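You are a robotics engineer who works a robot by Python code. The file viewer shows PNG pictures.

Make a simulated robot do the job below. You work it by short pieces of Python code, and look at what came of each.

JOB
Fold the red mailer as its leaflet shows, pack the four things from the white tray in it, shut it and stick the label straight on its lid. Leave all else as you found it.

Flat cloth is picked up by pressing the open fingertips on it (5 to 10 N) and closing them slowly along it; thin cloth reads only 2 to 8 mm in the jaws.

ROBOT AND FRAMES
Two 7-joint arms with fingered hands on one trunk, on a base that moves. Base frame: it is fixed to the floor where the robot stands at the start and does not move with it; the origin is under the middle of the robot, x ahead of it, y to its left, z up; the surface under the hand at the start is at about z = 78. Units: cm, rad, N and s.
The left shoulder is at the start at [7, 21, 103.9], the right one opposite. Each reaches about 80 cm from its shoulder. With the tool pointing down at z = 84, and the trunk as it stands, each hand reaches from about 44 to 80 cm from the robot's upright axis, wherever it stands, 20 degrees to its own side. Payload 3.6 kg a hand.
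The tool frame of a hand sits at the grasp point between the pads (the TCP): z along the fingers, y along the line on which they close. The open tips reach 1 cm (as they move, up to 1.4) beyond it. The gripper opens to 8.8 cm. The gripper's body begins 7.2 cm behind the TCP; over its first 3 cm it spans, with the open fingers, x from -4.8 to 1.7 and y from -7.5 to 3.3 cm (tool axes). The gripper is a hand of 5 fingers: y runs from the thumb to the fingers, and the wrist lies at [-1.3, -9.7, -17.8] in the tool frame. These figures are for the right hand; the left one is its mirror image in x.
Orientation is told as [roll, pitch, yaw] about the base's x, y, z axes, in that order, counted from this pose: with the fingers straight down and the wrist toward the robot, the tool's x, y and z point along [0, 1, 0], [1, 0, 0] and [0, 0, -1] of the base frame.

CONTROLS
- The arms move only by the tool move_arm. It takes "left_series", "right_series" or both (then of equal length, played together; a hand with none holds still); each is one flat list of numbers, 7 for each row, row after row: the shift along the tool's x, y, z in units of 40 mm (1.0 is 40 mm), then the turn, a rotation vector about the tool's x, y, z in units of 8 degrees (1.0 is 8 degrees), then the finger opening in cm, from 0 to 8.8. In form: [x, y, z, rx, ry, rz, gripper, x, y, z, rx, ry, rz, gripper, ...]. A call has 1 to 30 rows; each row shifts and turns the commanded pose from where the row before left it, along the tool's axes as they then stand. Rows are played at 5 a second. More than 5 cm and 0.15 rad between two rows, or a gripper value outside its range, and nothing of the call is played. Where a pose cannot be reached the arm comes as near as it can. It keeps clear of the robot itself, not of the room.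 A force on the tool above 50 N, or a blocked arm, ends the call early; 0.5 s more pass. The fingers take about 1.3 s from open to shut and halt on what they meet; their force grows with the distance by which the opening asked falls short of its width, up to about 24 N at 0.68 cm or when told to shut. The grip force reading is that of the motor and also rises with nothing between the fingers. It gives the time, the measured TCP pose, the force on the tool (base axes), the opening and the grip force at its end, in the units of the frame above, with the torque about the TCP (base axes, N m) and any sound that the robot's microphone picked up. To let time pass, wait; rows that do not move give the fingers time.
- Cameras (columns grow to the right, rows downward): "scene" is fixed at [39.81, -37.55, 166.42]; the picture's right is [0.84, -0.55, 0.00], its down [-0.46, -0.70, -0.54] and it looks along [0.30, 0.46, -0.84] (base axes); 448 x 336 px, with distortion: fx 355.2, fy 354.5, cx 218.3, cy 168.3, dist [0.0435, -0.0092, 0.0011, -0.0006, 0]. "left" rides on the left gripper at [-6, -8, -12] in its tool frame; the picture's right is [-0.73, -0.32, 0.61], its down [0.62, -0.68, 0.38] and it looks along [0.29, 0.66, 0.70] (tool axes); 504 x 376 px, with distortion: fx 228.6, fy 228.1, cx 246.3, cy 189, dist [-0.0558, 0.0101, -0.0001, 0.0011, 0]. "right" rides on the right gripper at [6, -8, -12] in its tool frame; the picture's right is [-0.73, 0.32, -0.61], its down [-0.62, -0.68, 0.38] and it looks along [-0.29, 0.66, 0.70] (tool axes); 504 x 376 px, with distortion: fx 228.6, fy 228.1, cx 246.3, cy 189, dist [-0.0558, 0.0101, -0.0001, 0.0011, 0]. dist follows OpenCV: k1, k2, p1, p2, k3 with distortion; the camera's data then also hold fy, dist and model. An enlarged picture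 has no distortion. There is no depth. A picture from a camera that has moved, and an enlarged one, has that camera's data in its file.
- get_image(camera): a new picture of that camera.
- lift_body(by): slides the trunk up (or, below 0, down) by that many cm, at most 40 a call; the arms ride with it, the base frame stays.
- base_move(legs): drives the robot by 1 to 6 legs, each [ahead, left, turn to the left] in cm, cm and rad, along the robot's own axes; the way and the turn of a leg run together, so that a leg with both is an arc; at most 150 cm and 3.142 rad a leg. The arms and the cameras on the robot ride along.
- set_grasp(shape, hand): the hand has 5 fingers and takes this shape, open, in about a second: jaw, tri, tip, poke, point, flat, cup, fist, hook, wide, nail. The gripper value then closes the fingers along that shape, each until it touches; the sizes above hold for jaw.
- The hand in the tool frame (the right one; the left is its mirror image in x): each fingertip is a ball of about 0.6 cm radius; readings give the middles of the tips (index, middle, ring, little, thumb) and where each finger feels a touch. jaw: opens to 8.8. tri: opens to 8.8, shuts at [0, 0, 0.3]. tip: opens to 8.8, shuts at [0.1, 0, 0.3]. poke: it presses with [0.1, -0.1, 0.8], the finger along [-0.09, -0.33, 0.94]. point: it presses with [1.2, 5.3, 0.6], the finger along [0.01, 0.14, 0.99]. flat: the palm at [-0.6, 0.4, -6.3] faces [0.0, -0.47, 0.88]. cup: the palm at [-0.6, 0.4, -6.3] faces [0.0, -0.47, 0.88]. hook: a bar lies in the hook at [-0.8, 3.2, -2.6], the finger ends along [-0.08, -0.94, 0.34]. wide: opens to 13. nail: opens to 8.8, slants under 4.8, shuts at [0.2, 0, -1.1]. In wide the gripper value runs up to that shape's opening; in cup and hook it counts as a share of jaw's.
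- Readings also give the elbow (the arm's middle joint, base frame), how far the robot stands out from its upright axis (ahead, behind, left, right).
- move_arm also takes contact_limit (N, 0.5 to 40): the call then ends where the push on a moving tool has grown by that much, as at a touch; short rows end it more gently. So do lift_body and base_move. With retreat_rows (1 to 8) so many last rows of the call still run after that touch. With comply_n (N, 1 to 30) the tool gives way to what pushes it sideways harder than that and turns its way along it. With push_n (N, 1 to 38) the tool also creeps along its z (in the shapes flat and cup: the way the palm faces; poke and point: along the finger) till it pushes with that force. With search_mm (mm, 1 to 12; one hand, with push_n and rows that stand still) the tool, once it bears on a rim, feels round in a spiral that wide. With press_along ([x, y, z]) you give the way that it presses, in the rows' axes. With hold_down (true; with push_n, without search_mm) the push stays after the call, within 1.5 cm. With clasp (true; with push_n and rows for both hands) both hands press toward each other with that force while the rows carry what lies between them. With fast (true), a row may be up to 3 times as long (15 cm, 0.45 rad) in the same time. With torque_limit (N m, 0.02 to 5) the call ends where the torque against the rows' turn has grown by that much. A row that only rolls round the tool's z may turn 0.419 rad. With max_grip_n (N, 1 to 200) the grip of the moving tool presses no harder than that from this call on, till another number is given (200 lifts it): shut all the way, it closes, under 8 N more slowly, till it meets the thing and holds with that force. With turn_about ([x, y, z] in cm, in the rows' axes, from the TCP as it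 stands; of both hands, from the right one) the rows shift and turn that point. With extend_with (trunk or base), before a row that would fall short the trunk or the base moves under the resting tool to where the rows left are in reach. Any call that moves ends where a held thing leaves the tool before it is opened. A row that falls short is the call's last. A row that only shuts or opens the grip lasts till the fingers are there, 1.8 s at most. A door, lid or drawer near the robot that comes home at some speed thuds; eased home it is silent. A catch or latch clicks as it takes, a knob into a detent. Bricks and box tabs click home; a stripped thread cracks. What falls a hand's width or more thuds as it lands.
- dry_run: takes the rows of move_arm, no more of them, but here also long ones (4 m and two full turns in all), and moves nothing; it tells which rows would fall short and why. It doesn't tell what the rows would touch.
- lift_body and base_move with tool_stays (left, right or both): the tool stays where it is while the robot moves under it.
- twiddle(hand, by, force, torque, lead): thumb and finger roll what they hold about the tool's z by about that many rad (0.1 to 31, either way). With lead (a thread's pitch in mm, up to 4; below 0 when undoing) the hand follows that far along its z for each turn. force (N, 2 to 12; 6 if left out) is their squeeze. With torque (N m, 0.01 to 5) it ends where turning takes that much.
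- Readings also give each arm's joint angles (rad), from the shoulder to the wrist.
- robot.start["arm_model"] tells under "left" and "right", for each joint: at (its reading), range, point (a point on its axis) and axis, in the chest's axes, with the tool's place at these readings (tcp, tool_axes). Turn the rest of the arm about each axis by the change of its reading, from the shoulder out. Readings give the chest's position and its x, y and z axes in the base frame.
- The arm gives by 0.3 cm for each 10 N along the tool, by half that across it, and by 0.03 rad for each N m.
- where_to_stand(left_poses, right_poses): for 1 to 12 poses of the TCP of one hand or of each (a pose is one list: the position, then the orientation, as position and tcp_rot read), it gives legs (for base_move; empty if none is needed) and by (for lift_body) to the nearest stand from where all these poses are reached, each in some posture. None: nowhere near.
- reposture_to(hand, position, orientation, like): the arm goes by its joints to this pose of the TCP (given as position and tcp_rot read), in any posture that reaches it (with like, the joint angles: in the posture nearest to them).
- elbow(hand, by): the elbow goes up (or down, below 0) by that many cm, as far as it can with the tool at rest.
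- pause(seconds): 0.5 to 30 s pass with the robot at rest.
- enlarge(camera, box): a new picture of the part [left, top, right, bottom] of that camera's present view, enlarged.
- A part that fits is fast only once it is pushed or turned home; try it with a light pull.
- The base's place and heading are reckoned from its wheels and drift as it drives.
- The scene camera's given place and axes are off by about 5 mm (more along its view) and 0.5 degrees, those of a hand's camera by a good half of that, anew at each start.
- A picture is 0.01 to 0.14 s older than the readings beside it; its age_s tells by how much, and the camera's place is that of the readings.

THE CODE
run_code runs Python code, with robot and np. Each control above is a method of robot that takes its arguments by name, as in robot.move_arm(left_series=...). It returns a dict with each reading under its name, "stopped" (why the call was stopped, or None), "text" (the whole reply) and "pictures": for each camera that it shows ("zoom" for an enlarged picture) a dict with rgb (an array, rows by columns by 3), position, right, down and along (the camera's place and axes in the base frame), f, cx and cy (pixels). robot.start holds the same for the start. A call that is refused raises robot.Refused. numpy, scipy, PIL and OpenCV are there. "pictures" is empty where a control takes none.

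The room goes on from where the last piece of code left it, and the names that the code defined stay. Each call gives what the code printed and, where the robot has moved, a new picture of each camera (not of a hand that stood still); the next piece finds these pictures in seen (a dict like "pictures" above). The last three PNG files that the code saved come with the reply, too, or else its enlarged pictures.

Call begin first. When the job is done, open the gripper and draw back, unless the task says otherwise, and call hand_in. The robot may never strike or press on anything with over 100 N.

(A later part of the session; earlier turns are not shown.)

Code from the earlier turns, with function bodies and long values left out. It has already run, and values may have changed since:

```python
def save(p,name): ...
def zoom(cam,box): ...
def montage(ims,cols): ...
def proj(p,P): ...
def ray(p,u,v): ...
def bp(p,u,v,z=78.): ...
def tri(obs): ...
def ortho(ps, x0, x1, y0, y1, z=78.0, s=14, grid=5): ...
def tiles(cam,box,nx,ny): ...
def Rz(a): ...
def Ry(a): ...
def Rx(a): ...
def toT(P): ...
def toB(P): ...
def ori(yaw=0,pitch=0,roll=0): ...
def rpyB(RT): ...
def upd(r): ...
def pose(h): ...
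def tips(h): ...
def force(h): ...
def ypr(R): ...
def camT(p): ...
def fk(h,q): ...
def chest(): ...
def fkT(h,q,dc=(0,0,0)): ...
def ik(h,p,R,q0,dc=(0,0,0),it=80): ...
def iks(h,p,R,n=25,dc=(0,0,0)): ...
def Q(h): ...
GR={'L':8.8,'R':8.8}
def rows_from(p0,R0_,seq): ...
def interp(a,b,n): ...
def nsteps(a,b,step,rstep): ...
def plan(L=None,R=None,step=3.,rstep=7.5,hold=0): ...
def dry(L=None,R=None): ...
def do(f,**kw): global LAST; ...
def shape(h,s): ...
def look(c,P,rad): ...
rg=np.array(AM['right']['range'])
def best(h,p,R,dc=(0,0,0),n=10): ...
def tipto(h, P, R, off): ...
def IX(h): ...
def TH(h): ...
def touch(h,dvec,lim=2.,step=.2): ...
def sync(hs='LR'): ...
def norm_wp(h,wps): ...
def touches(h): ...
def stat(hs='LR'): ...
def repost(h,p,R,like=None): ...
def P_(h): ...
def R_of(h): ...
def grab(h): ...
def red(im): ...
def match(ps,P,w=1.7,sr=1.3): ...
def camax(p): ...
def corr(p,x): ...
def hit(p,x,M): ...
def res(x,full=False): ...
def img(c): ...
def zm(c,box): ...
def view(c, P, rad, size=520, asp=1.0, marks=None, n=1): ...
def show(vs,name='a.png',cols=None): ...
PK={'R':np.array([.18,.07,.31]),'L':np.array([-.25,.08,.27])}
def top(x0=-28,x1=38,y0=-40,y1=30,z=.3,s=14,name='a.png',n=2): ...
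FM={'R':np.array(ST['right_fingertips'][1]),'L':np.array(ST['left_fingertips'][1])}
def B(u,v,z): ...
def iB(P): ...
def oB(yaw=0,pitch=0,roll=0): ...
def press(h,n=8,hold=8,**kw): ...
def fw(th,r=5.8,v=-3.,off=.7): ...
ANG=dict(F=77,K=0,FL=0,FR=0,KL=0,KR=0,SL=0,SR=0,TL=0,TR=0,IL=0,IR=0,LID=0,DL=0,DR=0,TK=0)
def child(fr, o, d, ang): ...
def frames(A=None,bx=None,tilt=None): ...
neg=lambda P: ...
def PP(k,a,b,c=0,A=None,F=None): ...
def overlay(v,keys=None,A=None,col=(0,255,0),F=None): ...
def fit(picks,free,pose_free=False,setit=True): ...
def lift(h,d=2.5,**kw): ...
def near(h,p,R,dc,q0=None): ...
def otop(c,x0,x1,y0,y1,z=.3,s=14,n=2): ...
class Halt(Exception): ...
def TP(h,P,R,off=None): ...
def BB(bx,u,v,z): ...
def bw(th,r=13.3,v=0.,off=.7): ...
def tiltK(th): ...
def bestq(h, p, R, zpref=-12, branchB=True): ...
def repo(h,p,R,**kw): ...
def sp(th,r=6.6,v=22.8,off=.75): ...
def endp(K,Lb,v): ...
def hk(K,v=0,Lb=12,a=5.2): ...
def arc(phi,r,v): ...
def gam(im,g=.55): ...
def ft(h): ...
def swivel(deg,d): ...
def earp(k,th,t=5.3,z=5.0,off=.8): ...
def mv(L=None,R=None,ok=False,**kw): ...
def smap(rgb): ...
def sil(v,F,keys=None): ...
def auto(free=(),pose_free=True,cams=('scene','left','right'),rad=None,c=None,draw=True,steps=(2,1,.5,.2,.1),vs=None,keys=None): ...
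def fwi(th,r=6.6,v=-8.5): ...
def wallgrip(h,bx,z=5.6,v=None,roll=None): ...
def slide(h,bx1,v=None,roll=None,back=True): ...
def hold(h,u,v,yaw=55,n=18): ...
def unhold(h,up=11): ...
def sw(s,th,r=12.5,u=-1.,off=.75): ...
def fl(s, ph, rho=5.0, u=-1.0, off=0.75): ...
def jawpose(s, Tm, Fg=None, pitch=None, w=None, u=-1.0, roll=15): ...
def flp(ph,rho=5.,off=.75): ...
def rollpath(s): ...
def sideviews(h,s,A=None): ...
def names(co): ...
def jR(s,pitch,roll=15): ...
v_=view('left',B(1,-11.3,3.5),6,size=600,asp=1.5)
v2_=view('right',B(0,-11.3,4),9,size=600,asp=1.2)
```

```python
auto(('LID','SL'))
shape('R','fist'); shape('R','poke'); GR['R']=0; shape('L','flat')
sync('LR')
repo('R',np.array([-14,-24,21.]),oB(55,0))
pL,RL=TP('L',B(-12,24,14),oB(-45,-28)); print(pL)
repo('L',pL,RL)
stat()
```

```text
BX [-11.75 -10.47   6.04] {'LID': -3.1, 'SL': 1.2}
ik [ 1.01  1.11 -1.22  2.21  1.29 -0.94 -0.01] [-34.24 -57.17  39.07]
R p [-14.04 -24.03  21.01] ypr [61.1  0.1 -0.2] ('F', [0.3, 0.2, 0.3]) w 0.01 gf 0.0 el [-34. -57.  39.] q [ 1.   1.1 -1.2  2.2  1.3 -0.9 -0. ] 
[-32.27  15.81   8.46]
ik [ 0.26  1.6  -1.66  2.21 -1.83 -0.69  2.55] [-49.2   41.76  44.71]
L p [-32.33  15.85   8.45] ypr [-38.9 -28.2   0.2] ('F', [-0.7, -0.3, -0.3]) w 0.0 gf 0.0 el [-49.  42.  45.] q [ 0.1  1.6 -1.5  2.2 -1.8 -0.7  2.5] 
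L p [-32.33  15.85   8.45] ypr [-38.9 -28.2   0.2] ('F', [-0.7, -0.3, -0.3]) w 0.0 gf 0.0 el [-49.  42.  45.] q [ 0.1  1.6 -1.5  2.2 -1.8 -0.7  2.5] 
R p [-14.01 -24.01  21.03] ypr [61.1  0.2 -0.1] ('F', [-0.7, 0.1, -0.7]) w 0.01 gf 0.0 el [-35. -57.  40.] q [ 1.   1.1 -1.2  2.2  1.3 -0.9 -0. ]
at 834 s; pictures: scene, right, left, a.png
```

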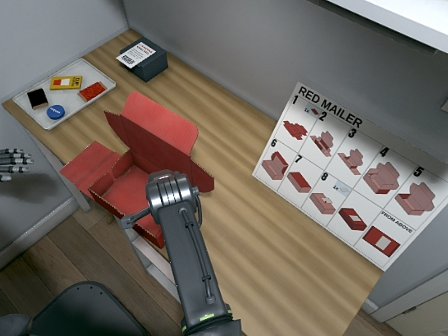

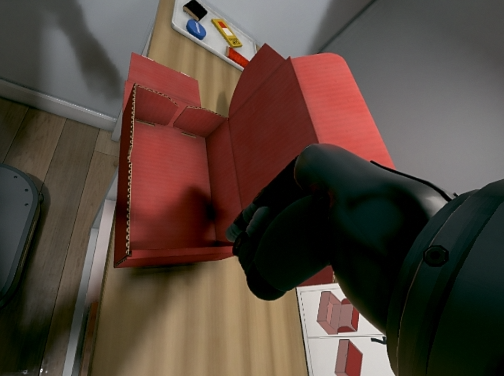

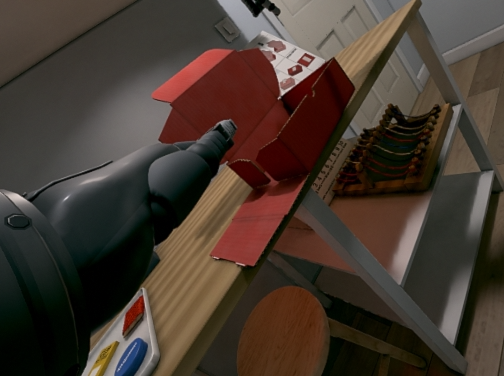

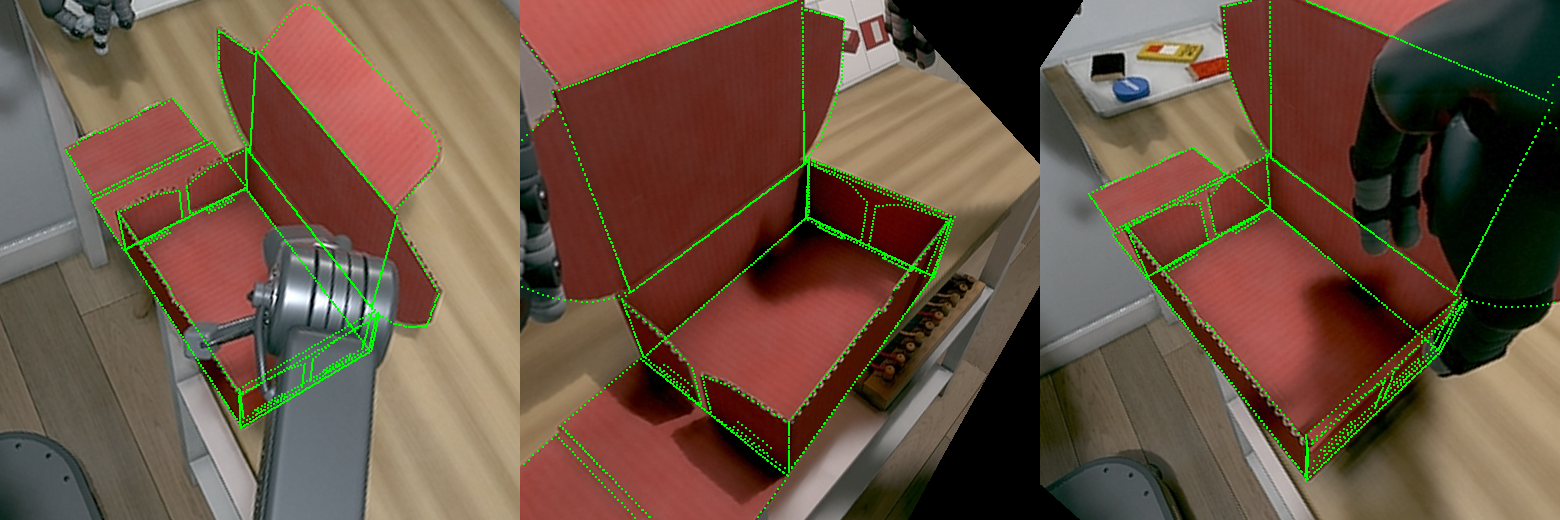

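```python
print(rg.T)
def flatpath(s):
    h='L' if s>0 else 'R'
    o=lambda y,p: oB(-s*y,p)
    P0=[TP(h,B(-13,24*s,3),o(45,-28)),TP(h,B(-12,24*s,-1.8),o(45,-28)),TP(h,B(-6.8,24*s,-1.6),o(45,-28))]
    P1=[TP(h,B(-6.6,24*s,1.0),o(45,-28)),TP(h,sw(s,14,u=-6.2),o(48,-28))]
    P2=[TP(h,sw(s,th,u=u),o(y,-28)) for th,u,y in[(25,-4.5,52),(40,-2.5,60),(55,-1.3,68),(72,-1,74),(90,-1,78)]]
    P3=[TP(h,fl(s,ph),o(78,p)) for ph,p in[(20,-26),(45,-22),(70,-15),(95,-5),(110,4),(128,17)]]
    return P0,P1,P2,P3
P0,P1,P2,P3=flatpath(1); A2,B2,C2,D2=rollpath(1)
def track(h,wps,q):
    out=[]
    for w in wps:
        q,e,el=ik(h,w[0],w[1],q,it=80); print(np.round(q,1),round(e,3),np.round(el))
    return q
for q0 in ([0.1,1.6,-1.5,2.2,-1.8,-0.7,2.5],[0.1,1.0,-.6,2.2,1.0,0.7,-.5],[0.1,1.0,-.6,2.2,-1.0,0.9,1.]):
    print('---'); track('L',P0+P1+P2+P3+A2+B2+C2[::3]+D2[2:],np.array(q0))
```

```text
[[-1.15 -0.4  -2.57  0.03 -2.86 -1.41 -3.  ]
 [ 2.97  2.57  2.57  2.51  2.86  1.41  3.  ]]
---
[ 0.1  1.3 -1.5  1.8 -1.9 -0.8  2.6] 0.0 [-49.  40.  35.]
[ 0.1  1.1 -1.6  1.6 -2.  -0.8  2.7] 0.0 [-48.  38.  31.]
[ 0.2  1.1 -1.5  1.5 -2.  -0.7  2.8] 0.0 [-46.  37.  31.]
[ 0.2  1.2 -1.5  1.7 -2.  -0.7  2.8] 0.0 [-46.  39.  33.]
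[ 0.3  1.2 -1.5  1.7 -2.1 -0.6  2.9] 0.0 [-46.  39.  35.]
[ 0.5  1.3 -1.8  1.7 -2.1 -0.6  3. ] 0.001 [-44.  40.  37.]
[ 1.3  1.2 -2.5  1.8 -2.  -0.7  3. ] 0.028 [-37.  39.  41.]
[ 1.4  1.2 -2.5  1.8 -2.1 -0.6  3. ] 0.112 [-37.  39.  42.]
[ 1.4  1.1 -2.5  1.9 -2.1 -0.5  3. ] 0.148 [-35.  38.  42.]
[ 1.5  1.  -2.5  1.9 -2.  -0.5  3. ] 0.139 [-33.  37.  43.]
[ 1.5  1.  -2.5  1.9 -2.  -0.4  3. ] 0.109 [-32.  36.  44.]
[ 1.6  0.9 -2.5  1.9 -1.9 -0.3  3. ] 0.065 [-30.  35.  44.]
[ 1.6  0.9 -2.5  1.9 -1.9 -0.2  3. ] 0.021 [-28.  34.  45.]
[ 1.5  0.9 -2.3  2.  -1.9  0.1  3. ] 0.0 [-29.  34.  43.]
[ 1.2  1.  -1.9  2.  -1.9  0.5  3. ] 0.0 [-31.  35.  39.]
[ 0.9  0.9 -1.5  2.  -2.1  1.   3. ] 0.001 [-32.  33.  34.]
[ 0.1  1.  -0.6  1.7 -0.4  0.9  1. ] 0.0 [-45.  36.  28.]
[ 0.1  0.8 -0.7  1.5 -0.5  0.9  0.9] 0.0 [-44.  33.  25.]
[ 0.1  0.8 -0.7  1.6 -0.5  0.8  0.9] 0.0 [-44.  32.  24.]
[ 0.2  0.8 -0.8  1.6 -0.5  0.7  1. ] 0.0 [-43.  31.  24.]
[ 0.3  0.8 -0.9  1.7 -0.7  0.6  1.1] 0.0 [-42.  33.  26.]
[ 1.4  0.8 -2.3  1.9 -1.3 -0.1  2.2] 0.001 [-26.  31.  42.]
[ 1.6  0.6 -2.5  1.9 -0.3 -0.2  1.3] 0.0 [-23.  27.  45.]
---
[-0.6  1.2 -0.8  1.8  0.9  0.6 -0.3] 0.0 [-55.  39.  34.]
[-0.4  1.  -0.9  1.6  0.7  0.6 -0.2] 0.001 [-54.  36.  30.]
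[-0.2  1.  -0.9  1.5  0.7  0.5 -0. ] 0.0 [-52.  36.  29.]
[-0.3  1.1 -0.8  1.7  0.7  0.5 -0.1] 0.0 [-52.  38.  31.]
[-0.2  1.2 -0.9  1.7  0.7  0.5 -0. ] 0.0 [-51.  39.  33.]
[-0.1  1.2 -1.   1.7  0.6  0.5  0.1] 0.001 [-49.  39.  34.]
[ 0.2  1.3 -1.1  1.7  0.3  0.5  0.5] 0.0 [-46.  40.  36.]
[ 0.4  1.3 -1.3  1.7 -0.   0.5  0.8] 0.001 [-44.  40.  37.]
[ 0.6  1.3 -1.4  1.8 -0.2  0.5  1. ] 0.0 [-42.  39.  37.]
[ 0.7  1.2 -1.5  1.8 -0.3  0.5  1.1] 0.0 [-40.  39.  36.]
[ 0.8  1.2 -1.6  1.8 -0.4  0.4  1.2] 0.0 [-39.  38.  37.]
[ 1.   1.1 -1.7  1.9 -0.6  0.3  1.4] 0.001 [-37.  38.  37.]
[ 1.3  1.  -2.1  1.9 -0.8  0.1  1.7] 0.0 [-33.  36.  40.]
[ 1.6  0.8 -2.5  2.  -0.8 -0.   2. ] 0.0 [-26.  32.  46.]
[ 1.7  0.7 -2.5  2.   0.8 -0.2  0.5] 0.001 [-25.  30.  47.]
[ 1.7  0.6 -2.5  2.   1.2 -0.4  0.3] 0.0 [-23.  27.  49.]
[ 1.4  1.  -2.4  1.7  0.8  1.   0.1] 0.0 [-32.  36.  41.]
[ 1.2  0.9 -2.4  1.5  0.9  1.1  0. ] 0.001 [-30.  34.  38.]
[ 1.2  0.8 -2.3  1.6  0.9  1.  -0. ] 0.0 [-29.  33.  37.]
[ 1.2  0.8 -2.3  1.6  0.9  0.9 -0.1] 0.0 [-29.  32.  37.]
[ 1.3  0.8 -2.3  1.7  1.   0.7 -0.1] 0.0 [-28.  32.  38.]
[ 1.2  0.9 -2.   1.9  1.1 -0.1 -0.4] 0.0 [-30.  33.  38.]
[ 1.   0.9 -1.8  1.9  1.  -0.5 -0.3] 0.0 [-31.  33.  35.]
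---
[-0.9  0.8 -0.1  1.8 -0.2  0.4  0.6] 0.001 [-64.  33.  31.]
[-0.7  0.7 -0.3  1.6 -0.3  0.5  0.6] 0.0 [-62.  31.  27.]
[-0.5  0.8 -0.3  1.5 -0.3  0.5  0.7] 0.0 [-58.  32.  26.]
[-0.6  0.8 -0.3  1.7 -0.3  0.4  0.7] 0.0 [-59.  33.  28.]
[-0.6  0.9 -0.3  1.7 -0.3  0.4  0.7] 0.0 [-58.  35.  29.]
[-0.5  1.  -0.4  1.7 -0.3  0.4  0.8] 0.0 [-55.  37.  31.]
[-0.3  1.2 -0.5  1.7 -0.3  0.5  0.9] 0.0 [-51.  39.  33.]
[-0.   1.2 -0.7  1.7 -0.5  0.5  1.1] 0.001 [-48.  39.  34.]
[ 0.2  1.2 -0.8  1.8 -0.6  0.6  1.3] 0.0 [-45.  39.  33.]
[ 0.3  1.1 -1.   1.8 -0.7  0.6  1.4] 0.0 [-43.  38.  33.]
[ 0.4  1.1 -1.   1.8 -0.8  0.5  1.6] 0.0 [-42.  38.  33.]
[ 0.5  1.1 -1.2  1.9 -1.   0.4  1.8] 0.001 [-40.  38.  33.]
[ 0.7  1.1 -1.4  1.9 -1.4  0.4  2.2] 0.0 [-38.  37.  35.]
[ 0.9  1.  -1.6  2.  -1.8  0.5  2.7] 0.0 [-35.  36.  35.]
[ 1.   1.  -1.6  2.  -2.   0.7  2.9] 0.0 [-34.  35.  35.]
[ 0.9  0.9 -1.5  2.  -2.1  1.   3. ] 0.001 [-32.  33.  34.]
[ 0.1  1.  -0.6  1.7 -0.4  0.9  1. ] 0.0 [-45.  36.  28.]
[ 0.1  0.8 -0.7  1.5 -0.5  0.9  0.9] 0.0 [-44.  33.  25.]
[ 0.1  0.8 -0.7  1.6 -0.5  0.8  0.9] 0.0 [-44.  32.  24.]
[ 0.2  0.8 -0.8  1.6 -0.5  0.7  1. ] 0.0 [-43.  31.  24.]
[ 0.3  0.8 -0.9  1.7 -0.7  0.6  1.1] 0.0 [-42.  33.  26.]
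[ 1.4  0.8 -2.3  1.9 -1.3 -0.1  2.2] 0.0 [-26.  31.  42.]
[ 1.6  0.6 -2.5  1.9 -0.3 -0.2  1.3] 0.0 [-23.  27.  45.]
at 834 s; pictures: none, as the robot has not moved
```

```python
pL,RL=TP('L',B(-12,24,20),oB(-45,-28))
mv(L=(pL,RL),quiet=True)
q_,e_,el_=ik('L',pL,RL,np.array([-.4,1.3,-.5,2.2,-.1,.4,.6])); print(q_,e_,el_)
repost('L',pL,RL,q_)
hold('R',-.8,-3.5)
dry(L=P0+P1+P2+P3)
```

```text
[-1.1   0.38  0.56  2.41 -1.4   0.78  1.84] 1.3661597101154741e-05 [-73.    23.64  31.67]
L p [-32.23  15.75  14.54] ypr [-38.7 -28.2  -0.1] ('F', [-0.3, -0.0, -0.4]) w 0.0 gf 0.0 el [-73.  22.  30.] q [-1.1  0.3  0.6  2.4 -1.4  0.9  1.9] 
  + {'right_still pressing with': 18}
R p [-11.94 -14.09   1.24] ypr [61.  -0.3 -0.4] ('Fm', [2.1, 0.3, 14.2]) w 0.01 gf 0.0 el [-30. -47.  28.] q [ 0.8  0.7 -1.4  1.7  0.8 -0.7  0.1] {'i': [-12.4, -13.8, 0.3]}
every row is in reach
left fingertips at the last pose, as now bent (base frame): [[42.0, 18.3, 84.0], [44.1, 18.5, 83.6], [45.3, 20.0, 84.2], [46.1, 22.3, 85.7], [38.7, 18.9, 87.1]]
at 847 s; pictures: scene, right, left
```

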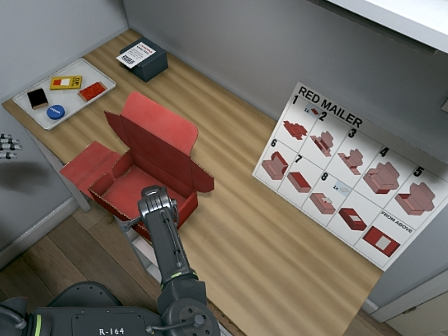

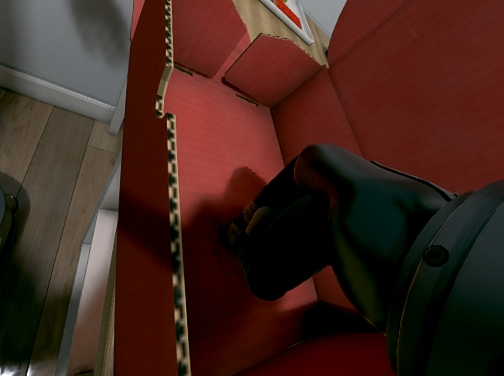

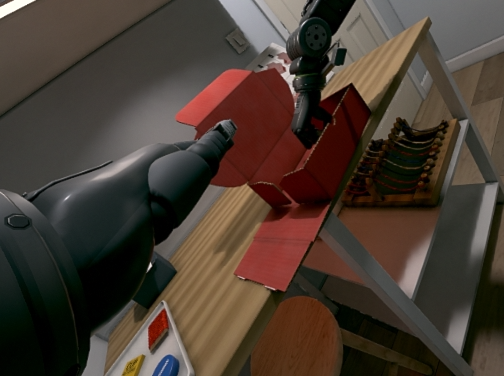

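```python
try:
    mv(L=P0[0],step=2.5,quiet=True)
    mv(L=P0[1],step=1.2,contact_limit=4,hold=1)
    print(np.round([iB(t_) for t_ in tips('L')],2)); print(np.round(tips('L'),1))
    mv(L=P0[2],step=.7,contact_limit=3,hold=2)
except Halt as e: print('HALT',e)
print(np.round([iB(t_) for t_ in tips('L')],2)); print(np.round(tips('L'),1)); stat('R')
show([overlay({**x_,'rgb':gam(x_['rgb'],.7)},['base','SL','TL','IL','F']) for x_ in (view('left',B(-5,21,0),9),view('scene',B(-5,21,0),12))],'a.png',2)
```

```text
+ {'right_still pressing with': 18}
  + {'right_still pressing with': 18}
L p [-32.4   15.63  -7.4 ] ypr [-38.9 -28.    0.1] ('F', [-0.6, 0.2, 0.1]) w 0.0 gf 0.1 el [-66.  19.  22.] q [-0.7  0.2  0.3  1.6 -1.3  0.9  1.2] 
[[-14.14  23.2   -2.2 ]
 [-12.06  23.75  -1.8 ]
 [-11.48  25.58  -1.75]
 [-11.64  28.42  -1.76]
 [-18.6   24.14  -1.64]]
[[-28.3  11.1  -2.2]
 [-26.2  11.9  -1.8]
 [-25.9  13.8  -1.7]
 [-26.3  16.6  -1.8]
 [-32.8  11.6  -1.6]]
  + {'right_still pressing with': 18}
L p [-27.21  16.28  -7.2 ] ypr [-38.9 -28.    0.1] ('Fm', [0.1, -0.3, -0.3]) w 0.0 gf 0.0 el [-63.  20.  20.] q [-0.6  0.3  0.2  1.6 -1.3  0.8  1.3] 
[[ -8.91  23.3   -2.  ]
 [ -6.83  23.85  -1.6 ]
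 [ -6.25  25.69  -1.55]
 [ -6.41  28.52  -1.56]
 [-13.37  24.25  -1.44]]
[[-23.1  11.8  -2. ]
 [-21.1  12.5  -1.6]
 [-20.7  14.4  -1.5]
 [-21.1  17.2  -1.6]
 [-27.6  12.2  -1.4]]
R p [-12.06 -13.86   0.66] ypr [61.1 -0.2 -0.2] ('Fm', [2.1, 2.7, 17.3]) w 0.01 gf 0.0 el [-30. -47.  28.] q [ 0.8  0.6 -1.4  1.7  0.8 -0.7  0.1] {'i': [-13.0, -14.4, 0.3]}
at 856 s; pictures: scene, right, left, a.png
```

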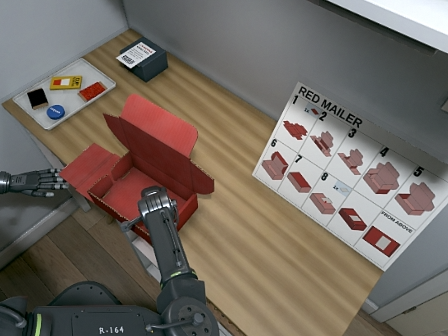

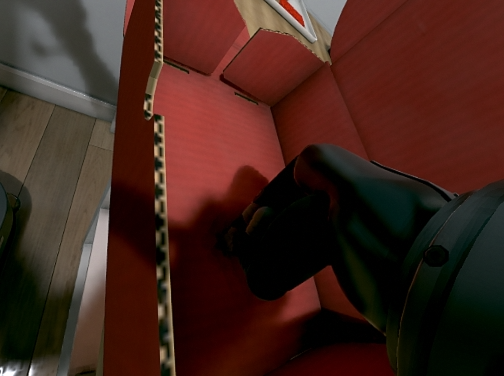

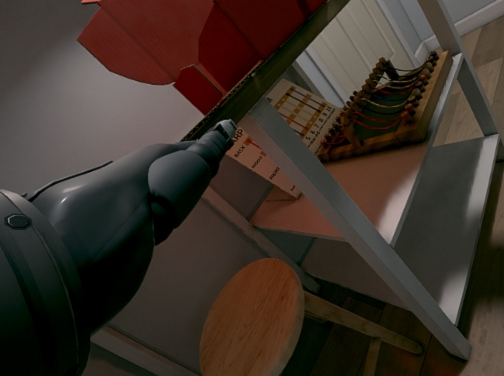

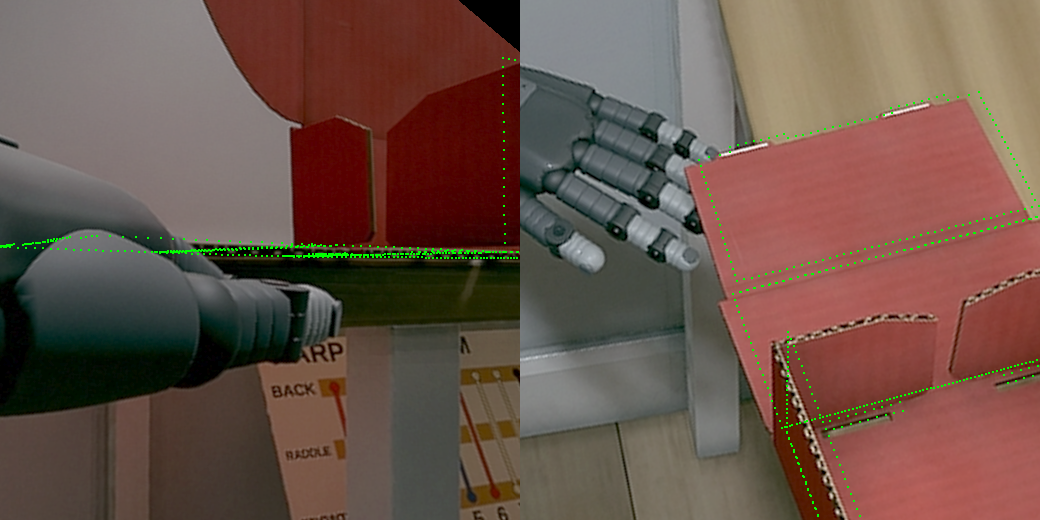

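```python
auto((),cams=('scene','right'),draw=False)
P0,P1,P2,P3=flatpath(1)
pt_=tips('L')[1]; print(np.round(iB(pt_),2))
try:
    w0_=TP('L',np.array([-20.7,pt_[1],-1.5]),R_of('L')); w1_=TP('L',np.array([-20.6,pt_[1],1.2]),R_of('L'))
    mv(L=[w0_,w1_],step=.6,contact_limit=5,hold=2)
except Halt as e: print('HALT',e)
print(np.round([iB(t_) for t_ in tips('L')],2)); stat('R')
show([overlay({**x_,'rgb':gam(x_['rgb'],.7)},['base','SL','TL','IL','F'],A={'SL':7}) for x_ in (view('left',B(-5,21,2),9),view('scene',B(-5,21,0),12))],'a.png',2)
```

```text
BX [-12.32 -10.93   6.4 ] {}
[-6.06 24.29 -1.6 ]
  + {'right_still pressing with': 18}
L p [-26.58  16.23  -4.37] ypr [-38.9 -28.    0.1] ('Fm', [0.0, -0.3, -0.6]) w 0.0 gf 0.2 el [-64.  22.  22.] q [-0.6  0.3  0.2  1.7 -1.3  0.8  1.4] {'m': [-22.2, 13.7, 2.6]}
[[ -7.65  23.55   0.87]
 [ -5.43  24.15   1.29]
 [ -4.84  25.99   1.28]
 [ -4.99  28.83   1.27]
 [-11.97  24.59   1.39]]
R p [-12.04 -13.85   0.65] ypr [61.1 -0.1 -0.1] ('Fm', [1.4, 1.2, 18.4]) w 0.01 gf 0.1 el [-30. -47.  28.] q [ 0.8  0.6 -1.4  1.7  0.8 -0.7  0.1] {'i': [-13.0, -14.3, 0.2]}
at 858 s; pictures: scene, left, a.png
```

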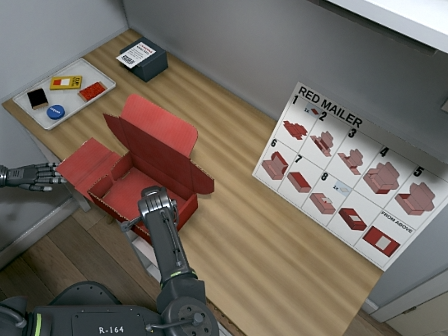

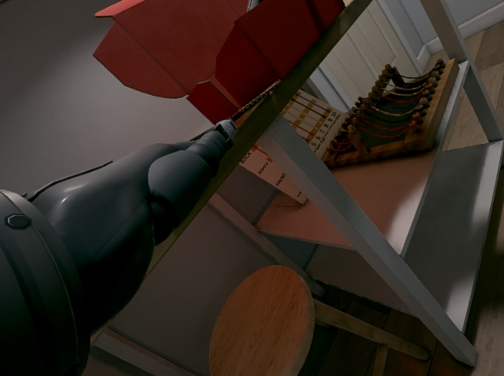

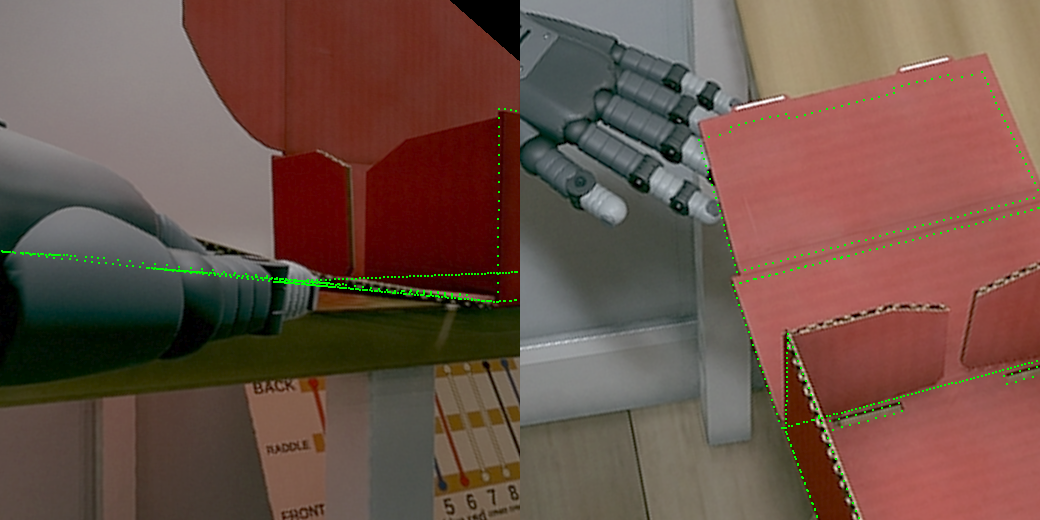

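```python
Q1=[TP('L',sw(1,th,u=u),oB(-y,p)) for th,u,y,p in[(15,-5.7,46,-37),(27,-5.3,51,-39),(41,-3.6,60,-35),(55,-1.6,68,-30)]]
try:
    mv(L=Q1[:2],step=.8,rstep=3,contact_limit=4,hold=1)
    mv(L=Q1[2:],step=.8,rstep=3,contact_limit=4,hold=2)
except Halt as e: print('HALT',e)
print(np.round([iB(t_) for t_ in tips('L')],2)); stat('R')
show([overlay({**x_,'rgb':gam(x_['rgb'],.7)},['base','SL','TL','IL','F'],A={'SL':55}) for x_ in (view('left',B(-3,15,6),11),view('scene',B(-2,15,6),14),view('right',B(0,13,6),10))],'a.png',3)
```

```text
+ {'right_still pressing with': 18}
L p [-25.02  15.2   -1.44] ypr [-44.3 -39.   -0.2] ('F', [0.1, 0.3, -1.0]) w 0.0 gf 0.1 el [-62.  22.  21.] q [-0.5  0.3  0.3  1.6 -1.2  1.   1.2] {'m': [-20.4, 11.3, 5.9]}
  + {'right_still pressing with': 18}
L p [-20.27  14.19   4.33] ypr [-61.6 -30.   -0.2] ('Fm', [-0.0, 0.8, -0.8]) w 0.0 gf 0.1 el [-56.  29.  22.] q [-0.4  0.6  0.1  1.8 -1.3  1.   1.6] {'m': [-16.2, 7.8, 10.9]}
[[-3.74 19.99  9.81]
 [-1.67 19.75 10.42]
 [-0.34 21.23 10.19]
 [ 0.62 23.9  10.09]
 [-7.46 22.7  10.19]]
R p [-11.8  -13.89   0.69] ypr [61.1 -0.1 -0.1] ('Fm', [1.5, 2.3, 17.9]) w 0.01 gf 0.1 el [-30. -47.  28.] q [ 0.8  0.6 -1.4  1.7  0.8 -0.7  0.1] {'i': [-12.9, -14.5, 0.3]}
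at 865 s; pictures: scene, left, a.png
```

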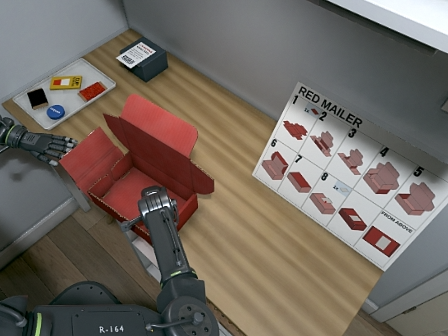

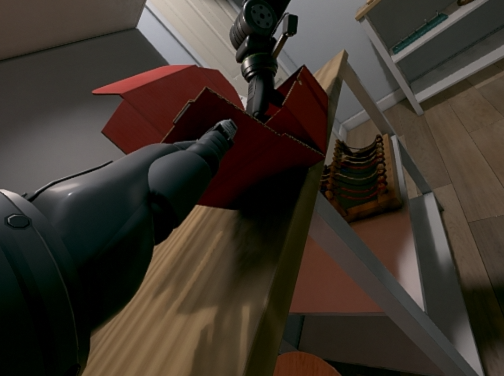

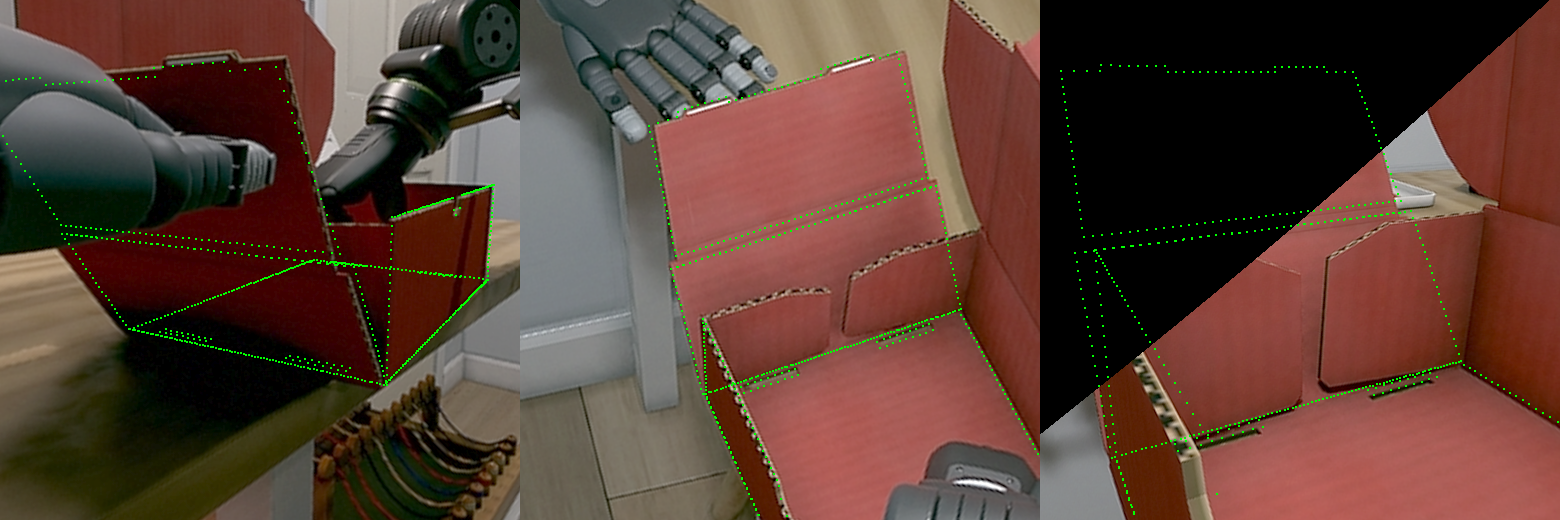

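```python
try:
    mv(L=P2[3:],step=.8,rstep=3,contact_limit=5,hold=1)
    mv(L=P3[:3],step=.6,rstep=3,contact_limit=6,hold=2)
except Halt as e: print('HALT',e)
print(np.round([iB(t_) for t_ in tips('L')],2)); stat('R')
show(sideviews('L',1,A={'SL':90,'TL':35,'IL':35}),'a.png',3)
```

```text
+ {'right_still pressing with': 18}
L p [-17.9    8.12   7.3 ] ypr [-71.6 -28.2  -0.2] ('F', [-0.2, 1.0, -0.2]) w 0.0 gf 0.0 el [-51.  29.  22.] q [-0.2  0.6 -0.1  1.8 -1.4  1.1  1.8] {'m': [-15.0, 0.9, 13.2]}
  + {'right_still pressing with': 18}
L p [-17.44   3.47   6.96] ypr [-71.8 -15.5   0.2] ('Fm', [-0.2, 1.9, 1.5]) w 0.0 gf 0.1 el [-48.  29.  21.] q [-0.   0.6 -0.3  2.  -1.8  1.   2.2] {'i': [-16.1, -3.8, 10.3], 'm': [-14.0, -4.2, 10.7]}
[[-2.91  7.78 10.82]
 [-0.98  7.   11.11]
 [ 0.62  8.25 11.14]
 [ 2.04 10.66 11.59]
 [-6.11 10.82 12.09]]
R p [-11.8  -13.89   0.7 ] ypr [61.1 -0.1 -0.1] ('Fm', [1.6, 2.4, 17.8]) w 0.01 gf 0.0 el [-30. -47.  28.] q [ 0.8  0.6 -1.4  1.7  0.8 -0.7  0.1] {'i': [-12.9, -14.4, 0.3]}
at 872 s; pictures: scene, left, a.png
```

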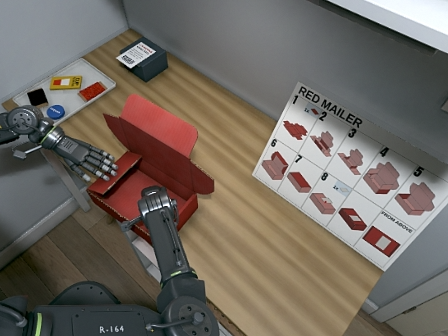

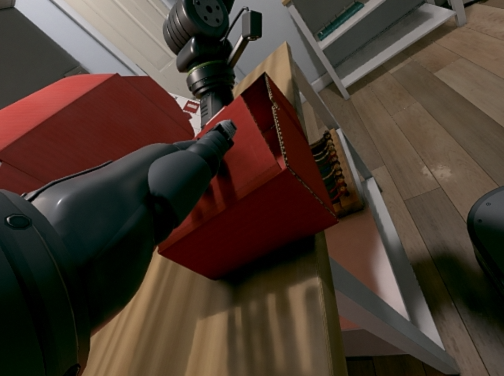

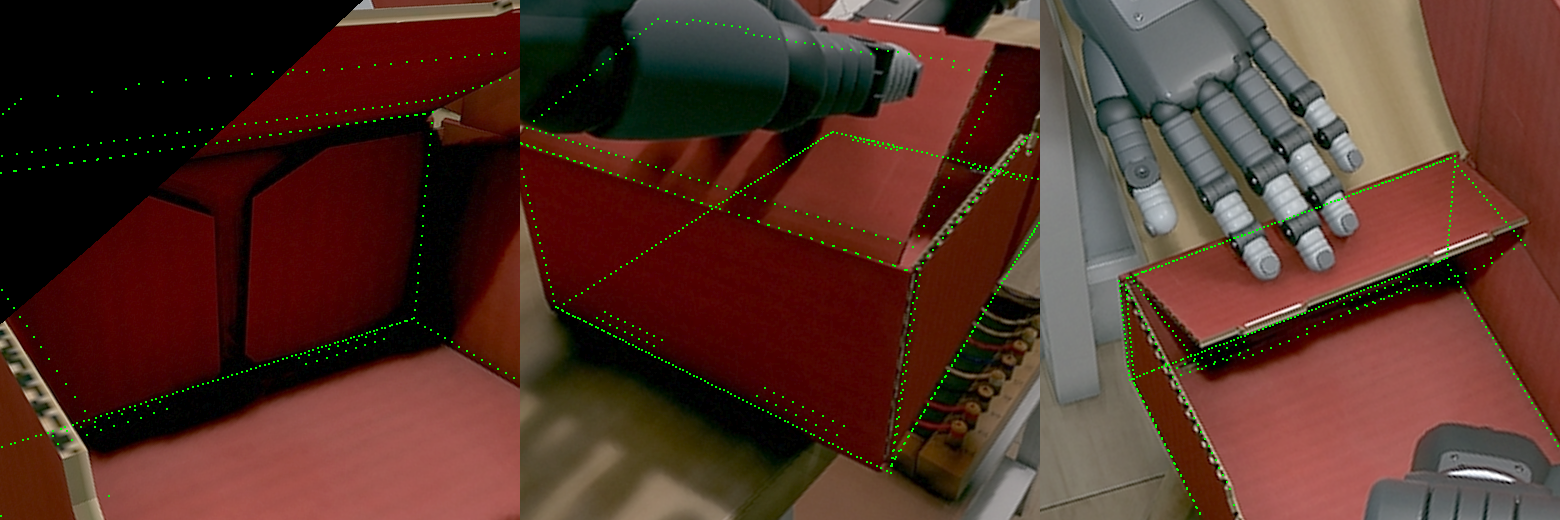

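```python
try:
    mv(L=P3[3:],step=.5,rstep=3,contact_limit=7,hold=3)
    print(np.round([iB(t_) for t_ in tips('L')],2))
    va_=sideviews('L',1,A={'SL':90,'TL':64,'IL':64})
    mv(L=[P3[4],P3[3],P3[2],TP('L',B(-1.5,10,14.5),oB(-78,-22)),TP('L',B(-2.5,17,16),oB(-78,-30))],step=1,rstep=4,contact_limit=7,hold=1)
except Halt as e: print('HALT',e)
stat('R')
show(va_+sideviews('L',1,A={'SL':66,'TL':44,'IL':28}),'a.png',3)
```

```text
+ {'right_still pressing with': 18}
L p [-17.81   3.91   6.85] ypr [-71.4  16.8   0.2] ('Fm', [0.3, -1.0, 1.8]) w 0.0 gf 0.1 el [-39.  29.  24.] q [ 0.4  0.7 -0.8  2.  -2.3  1.4  2.8] {'m': [-14.1, -4.3, 5.5], 'r': [-12.5, -3.1, 6.0]}
[[-3.03  6.76  6.69]
 [-0.95  6.67  5.82]
 [ 0.69  7.56  6.46]
 [ 2.1   9.55  7.94]
 [-5.93  9.11  9.35]]
  + {'right_still pressing with': 18}
L p [-19.87  11.83  10.41] ypr [-71.8 -29.9   0.2] ('F', [0.5, -0.4, -2.1]) w 0.0 gf 0.1 el [-51.  37.  30.] q [-0.2  1.  -0.2  1.9 -1.   0.8  1.6] 
R p [-11.88 -14.08   0.59] ypr [61.1 -0.1 -0.1] ('F', [0.6, 0.9, 17.8]) w 0.01 gf 0.0 el [-30. -46.  28.] q [ 0.8  0.6 -1.4  1.7  0.8 -0.7  0.1] {'i': [-12.8, -14.6, 0.3]}
at 882 s; pictures: scene, left, a.png
```

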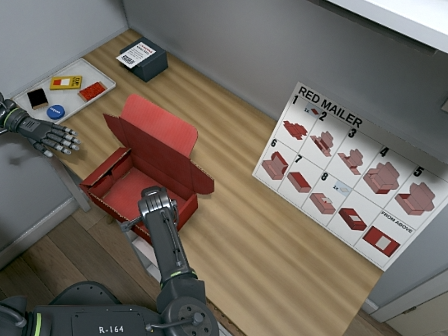

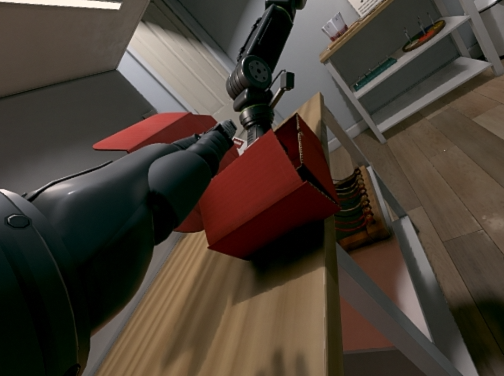

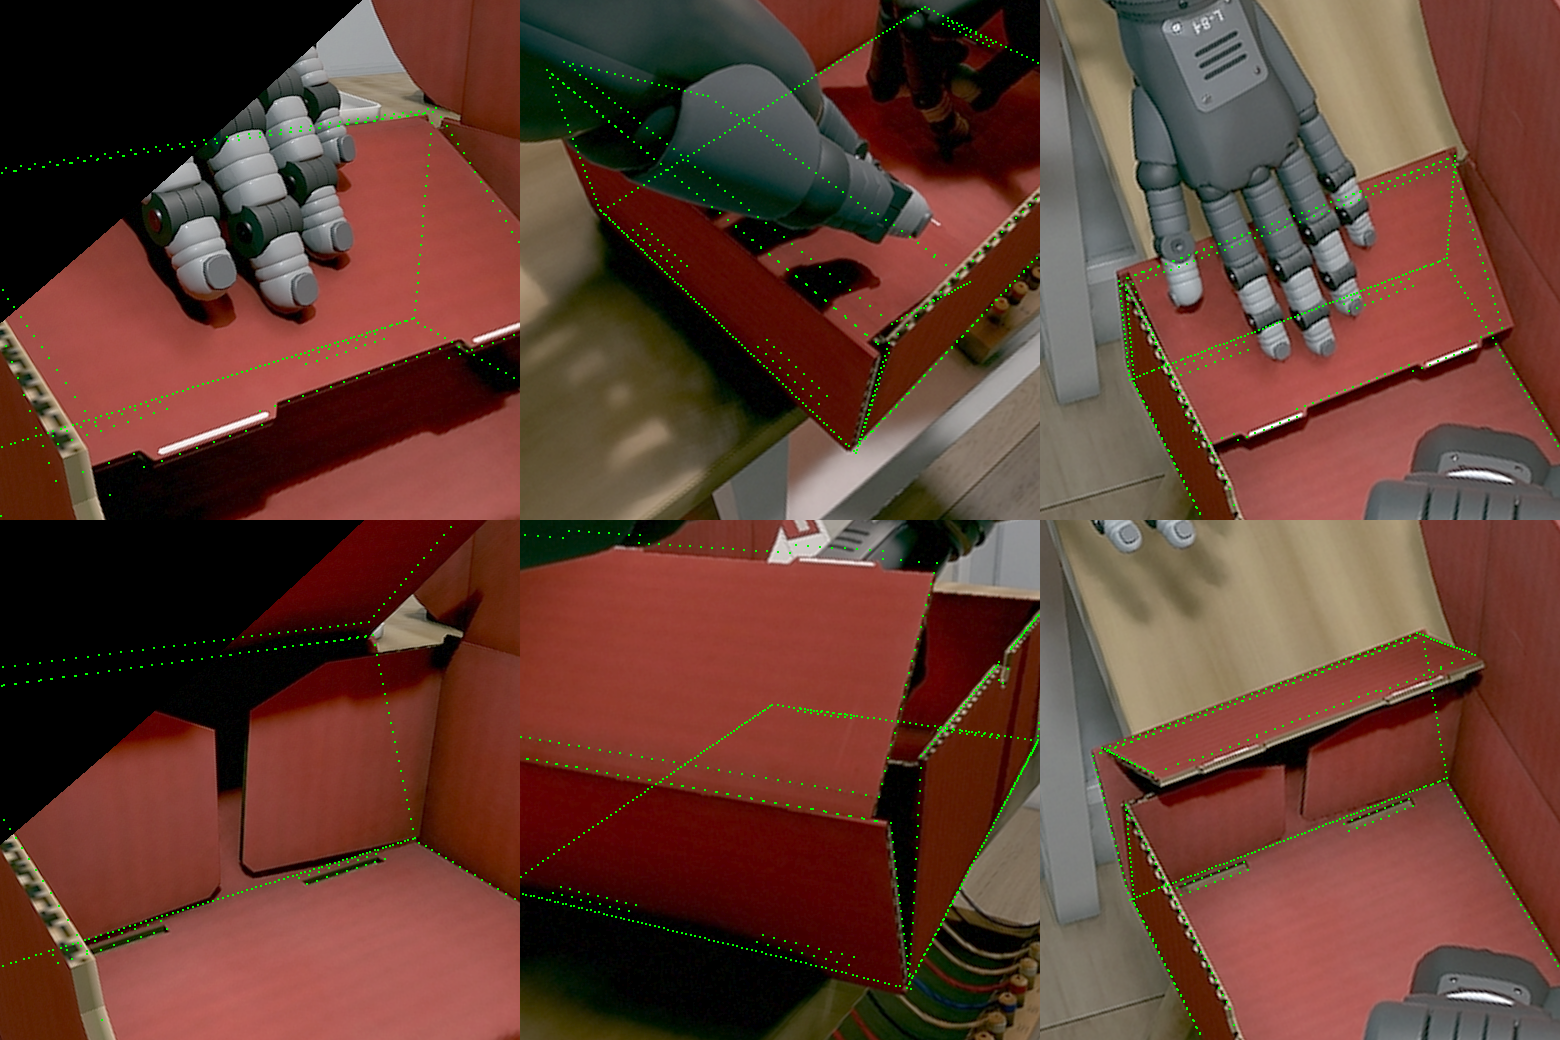

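```python
shape('L','jaw'); sync('L')
A2,B2,C2,D2=rollpath(1)
t_=dry(L=A2+B2+C2+D2)
try:
    mv(L=A2,step=1.5,rstep=5,contact_limit=5,quiet=True)
    print(np.round([iB(t_) for t_ in tips('L')],2))
    mv(L=B2,step=.5,rstep=3,contact_limit=6,hold=2)
except Halt as e: print('HALT',e)
print(np.round([iB(t_) for t_ in tips('L')],2)); stat('R')
show(sideviews('L',1,A={'SL':90,'TL':44,'IL':28}),'a.png',3)
```

```text
every row is in reach
left fingertips at the last pose, as now bent (base frame): [[43.6, 17.0, 81.7], [44.9, 17.4, 82.0], [46.0, 18.0, 82.6], [46.8, 18.4, 84.6], [40.0, 26.0, 81.8]]
  + {'right_still pressing with': 18}
[[-1.48 11.62 12.6 ]
 [-0.07 11.78 12.85]
 [ 1.2  12.3  13.22]
 [ 1.96 13.99 14.39]
 [-1.07 17.94  4.83]]
  + {'right_still pressing with': 18}
L p [-14.47  -1.24   8.83] ypr [-83.2 -50.2  14.5] ('Fm', [-0.1, 0.9, 0.0]) w 8.6 gf 0.1 el [-48.  26.  20.] q [-0.   0.5 -0.4  1.6 -1.   0.9  1.2] {'t': [-14.6, 1.5, 4.9]}
[[-1.49  6.47 12.44]
 [-0.08  6.62 12.68]
 [ 1.19  7.13 13.06]
 [ 1.96  8.78 14.28]
 [-0.98 13.06  4.89]]
R p [-11.92 -13.92   0.66] ypr [61.1  0.1 -0.2] ('Fm', [1.2, 2.4, 17.7]) w 0.01 gf 0.0 el [-30. -46.  28.] q [ 0.8  0.6 -1.4  1.7  0.8 -0.7  0.1] {'i': [-13.0, -14.4, 0.3]}
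at 891 s; pictures: scene, left, a.png
```

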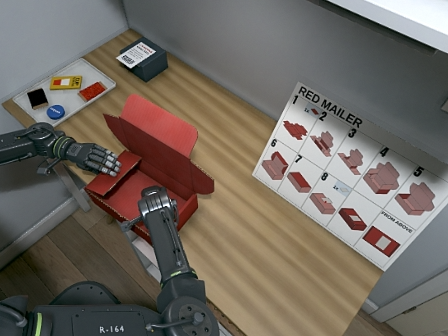

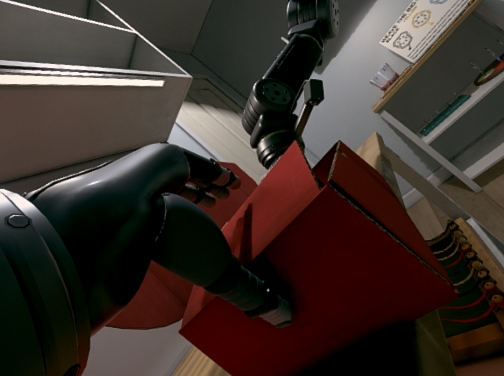

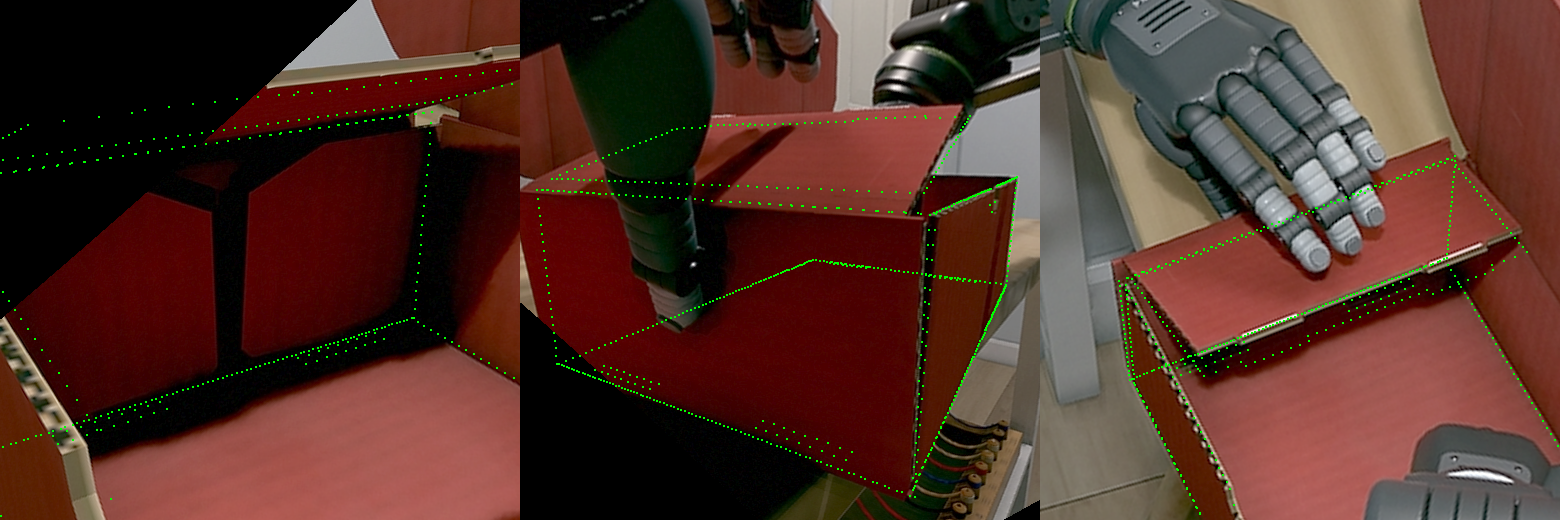

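```python
try:
    mv(L=C2,step=.4,rstep=3,contact_limit=8,hold=1,quiet=True)
    mv(L=D2[:2],step=.35,rstep=3,contact_limit=8,hold=1)
    print(np.round([iB(t_) for t_ in tips('L')],2))
    mv(L=[(B(-.9,11.3,4.4),jR(1,-2),2.8),(B(-.9,11.3,3.4),jR(1,0),2.9),(B(-.9,11.25,2.45),jR(1,0),3.1)],step=.3,rstep=2,hold=2,contact_limit=6)
except Halt as e: print('HALT',e)
print(np.round([iB(t_) for t_ in tips('L')],2)); stat('R')
show(sideviews('L',1,A={'SL':90,'TL':80,'IL':82}),'a.png',3)
```

```text
+ {'right_still pressing with': 18}
  + {'right_still pressing with': 18}
L p [-14.5   -0.52   4.76] ypr [-83.4  -1.3  14.7] ('F', [-0.4, -2.3, 1.3]) w 5.36 gf 5.0 el [-40.  29.  23.] q [ 0.3  0.7 -0.8  1.9 -2.2  0.9  2.3] {'i': [-14.4, -3.7, 4.0]}
[[-1.28  7.14  4.51]
 [-0.1   7.18  4.77]
 [ 1.23  7.51  5.42]
 [ 2.21  7.47  6.68]
 [-0.99 13.54  4.37]]
  + {'right_still pressing with': 18}
L p [-14.42  -0.12   2.37] ypr [-83.6  -0.5  14.8] ('Fm', [0.3, -3.1, 2.5]) w 3.15 gf 0.0 el [-41.  29.  23.] q [ 0.3  0.7 -0.8  1.9 -2.2  0.9  2.3] {'i': [-14.6, -2.0, 1.9], 'm': [-13.3, -1.8, 2.1]}
[[-1.23  8.64  2.05]
 [ 0.03  8.79  2.34]
 [ 1.34  8.77  2.94]
 [ 2.26  8.7   4.27]
 [-0.84 13.12  2.13]]
R p [-11.86 -14.02   0.71] ypr [61.1  0.1 -0.1] ('Fm', [0.0, 2.1, 19.0]) w 0.01 gf 0.1 el [-30. -46.  28.] q [ 0.8  0.6 -1.4  1.7  0.8 -0.7  0.1] {'i': [-12.7, -14.6, 0.3]}
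at 900 s; pictures: scene, left, a.png
```

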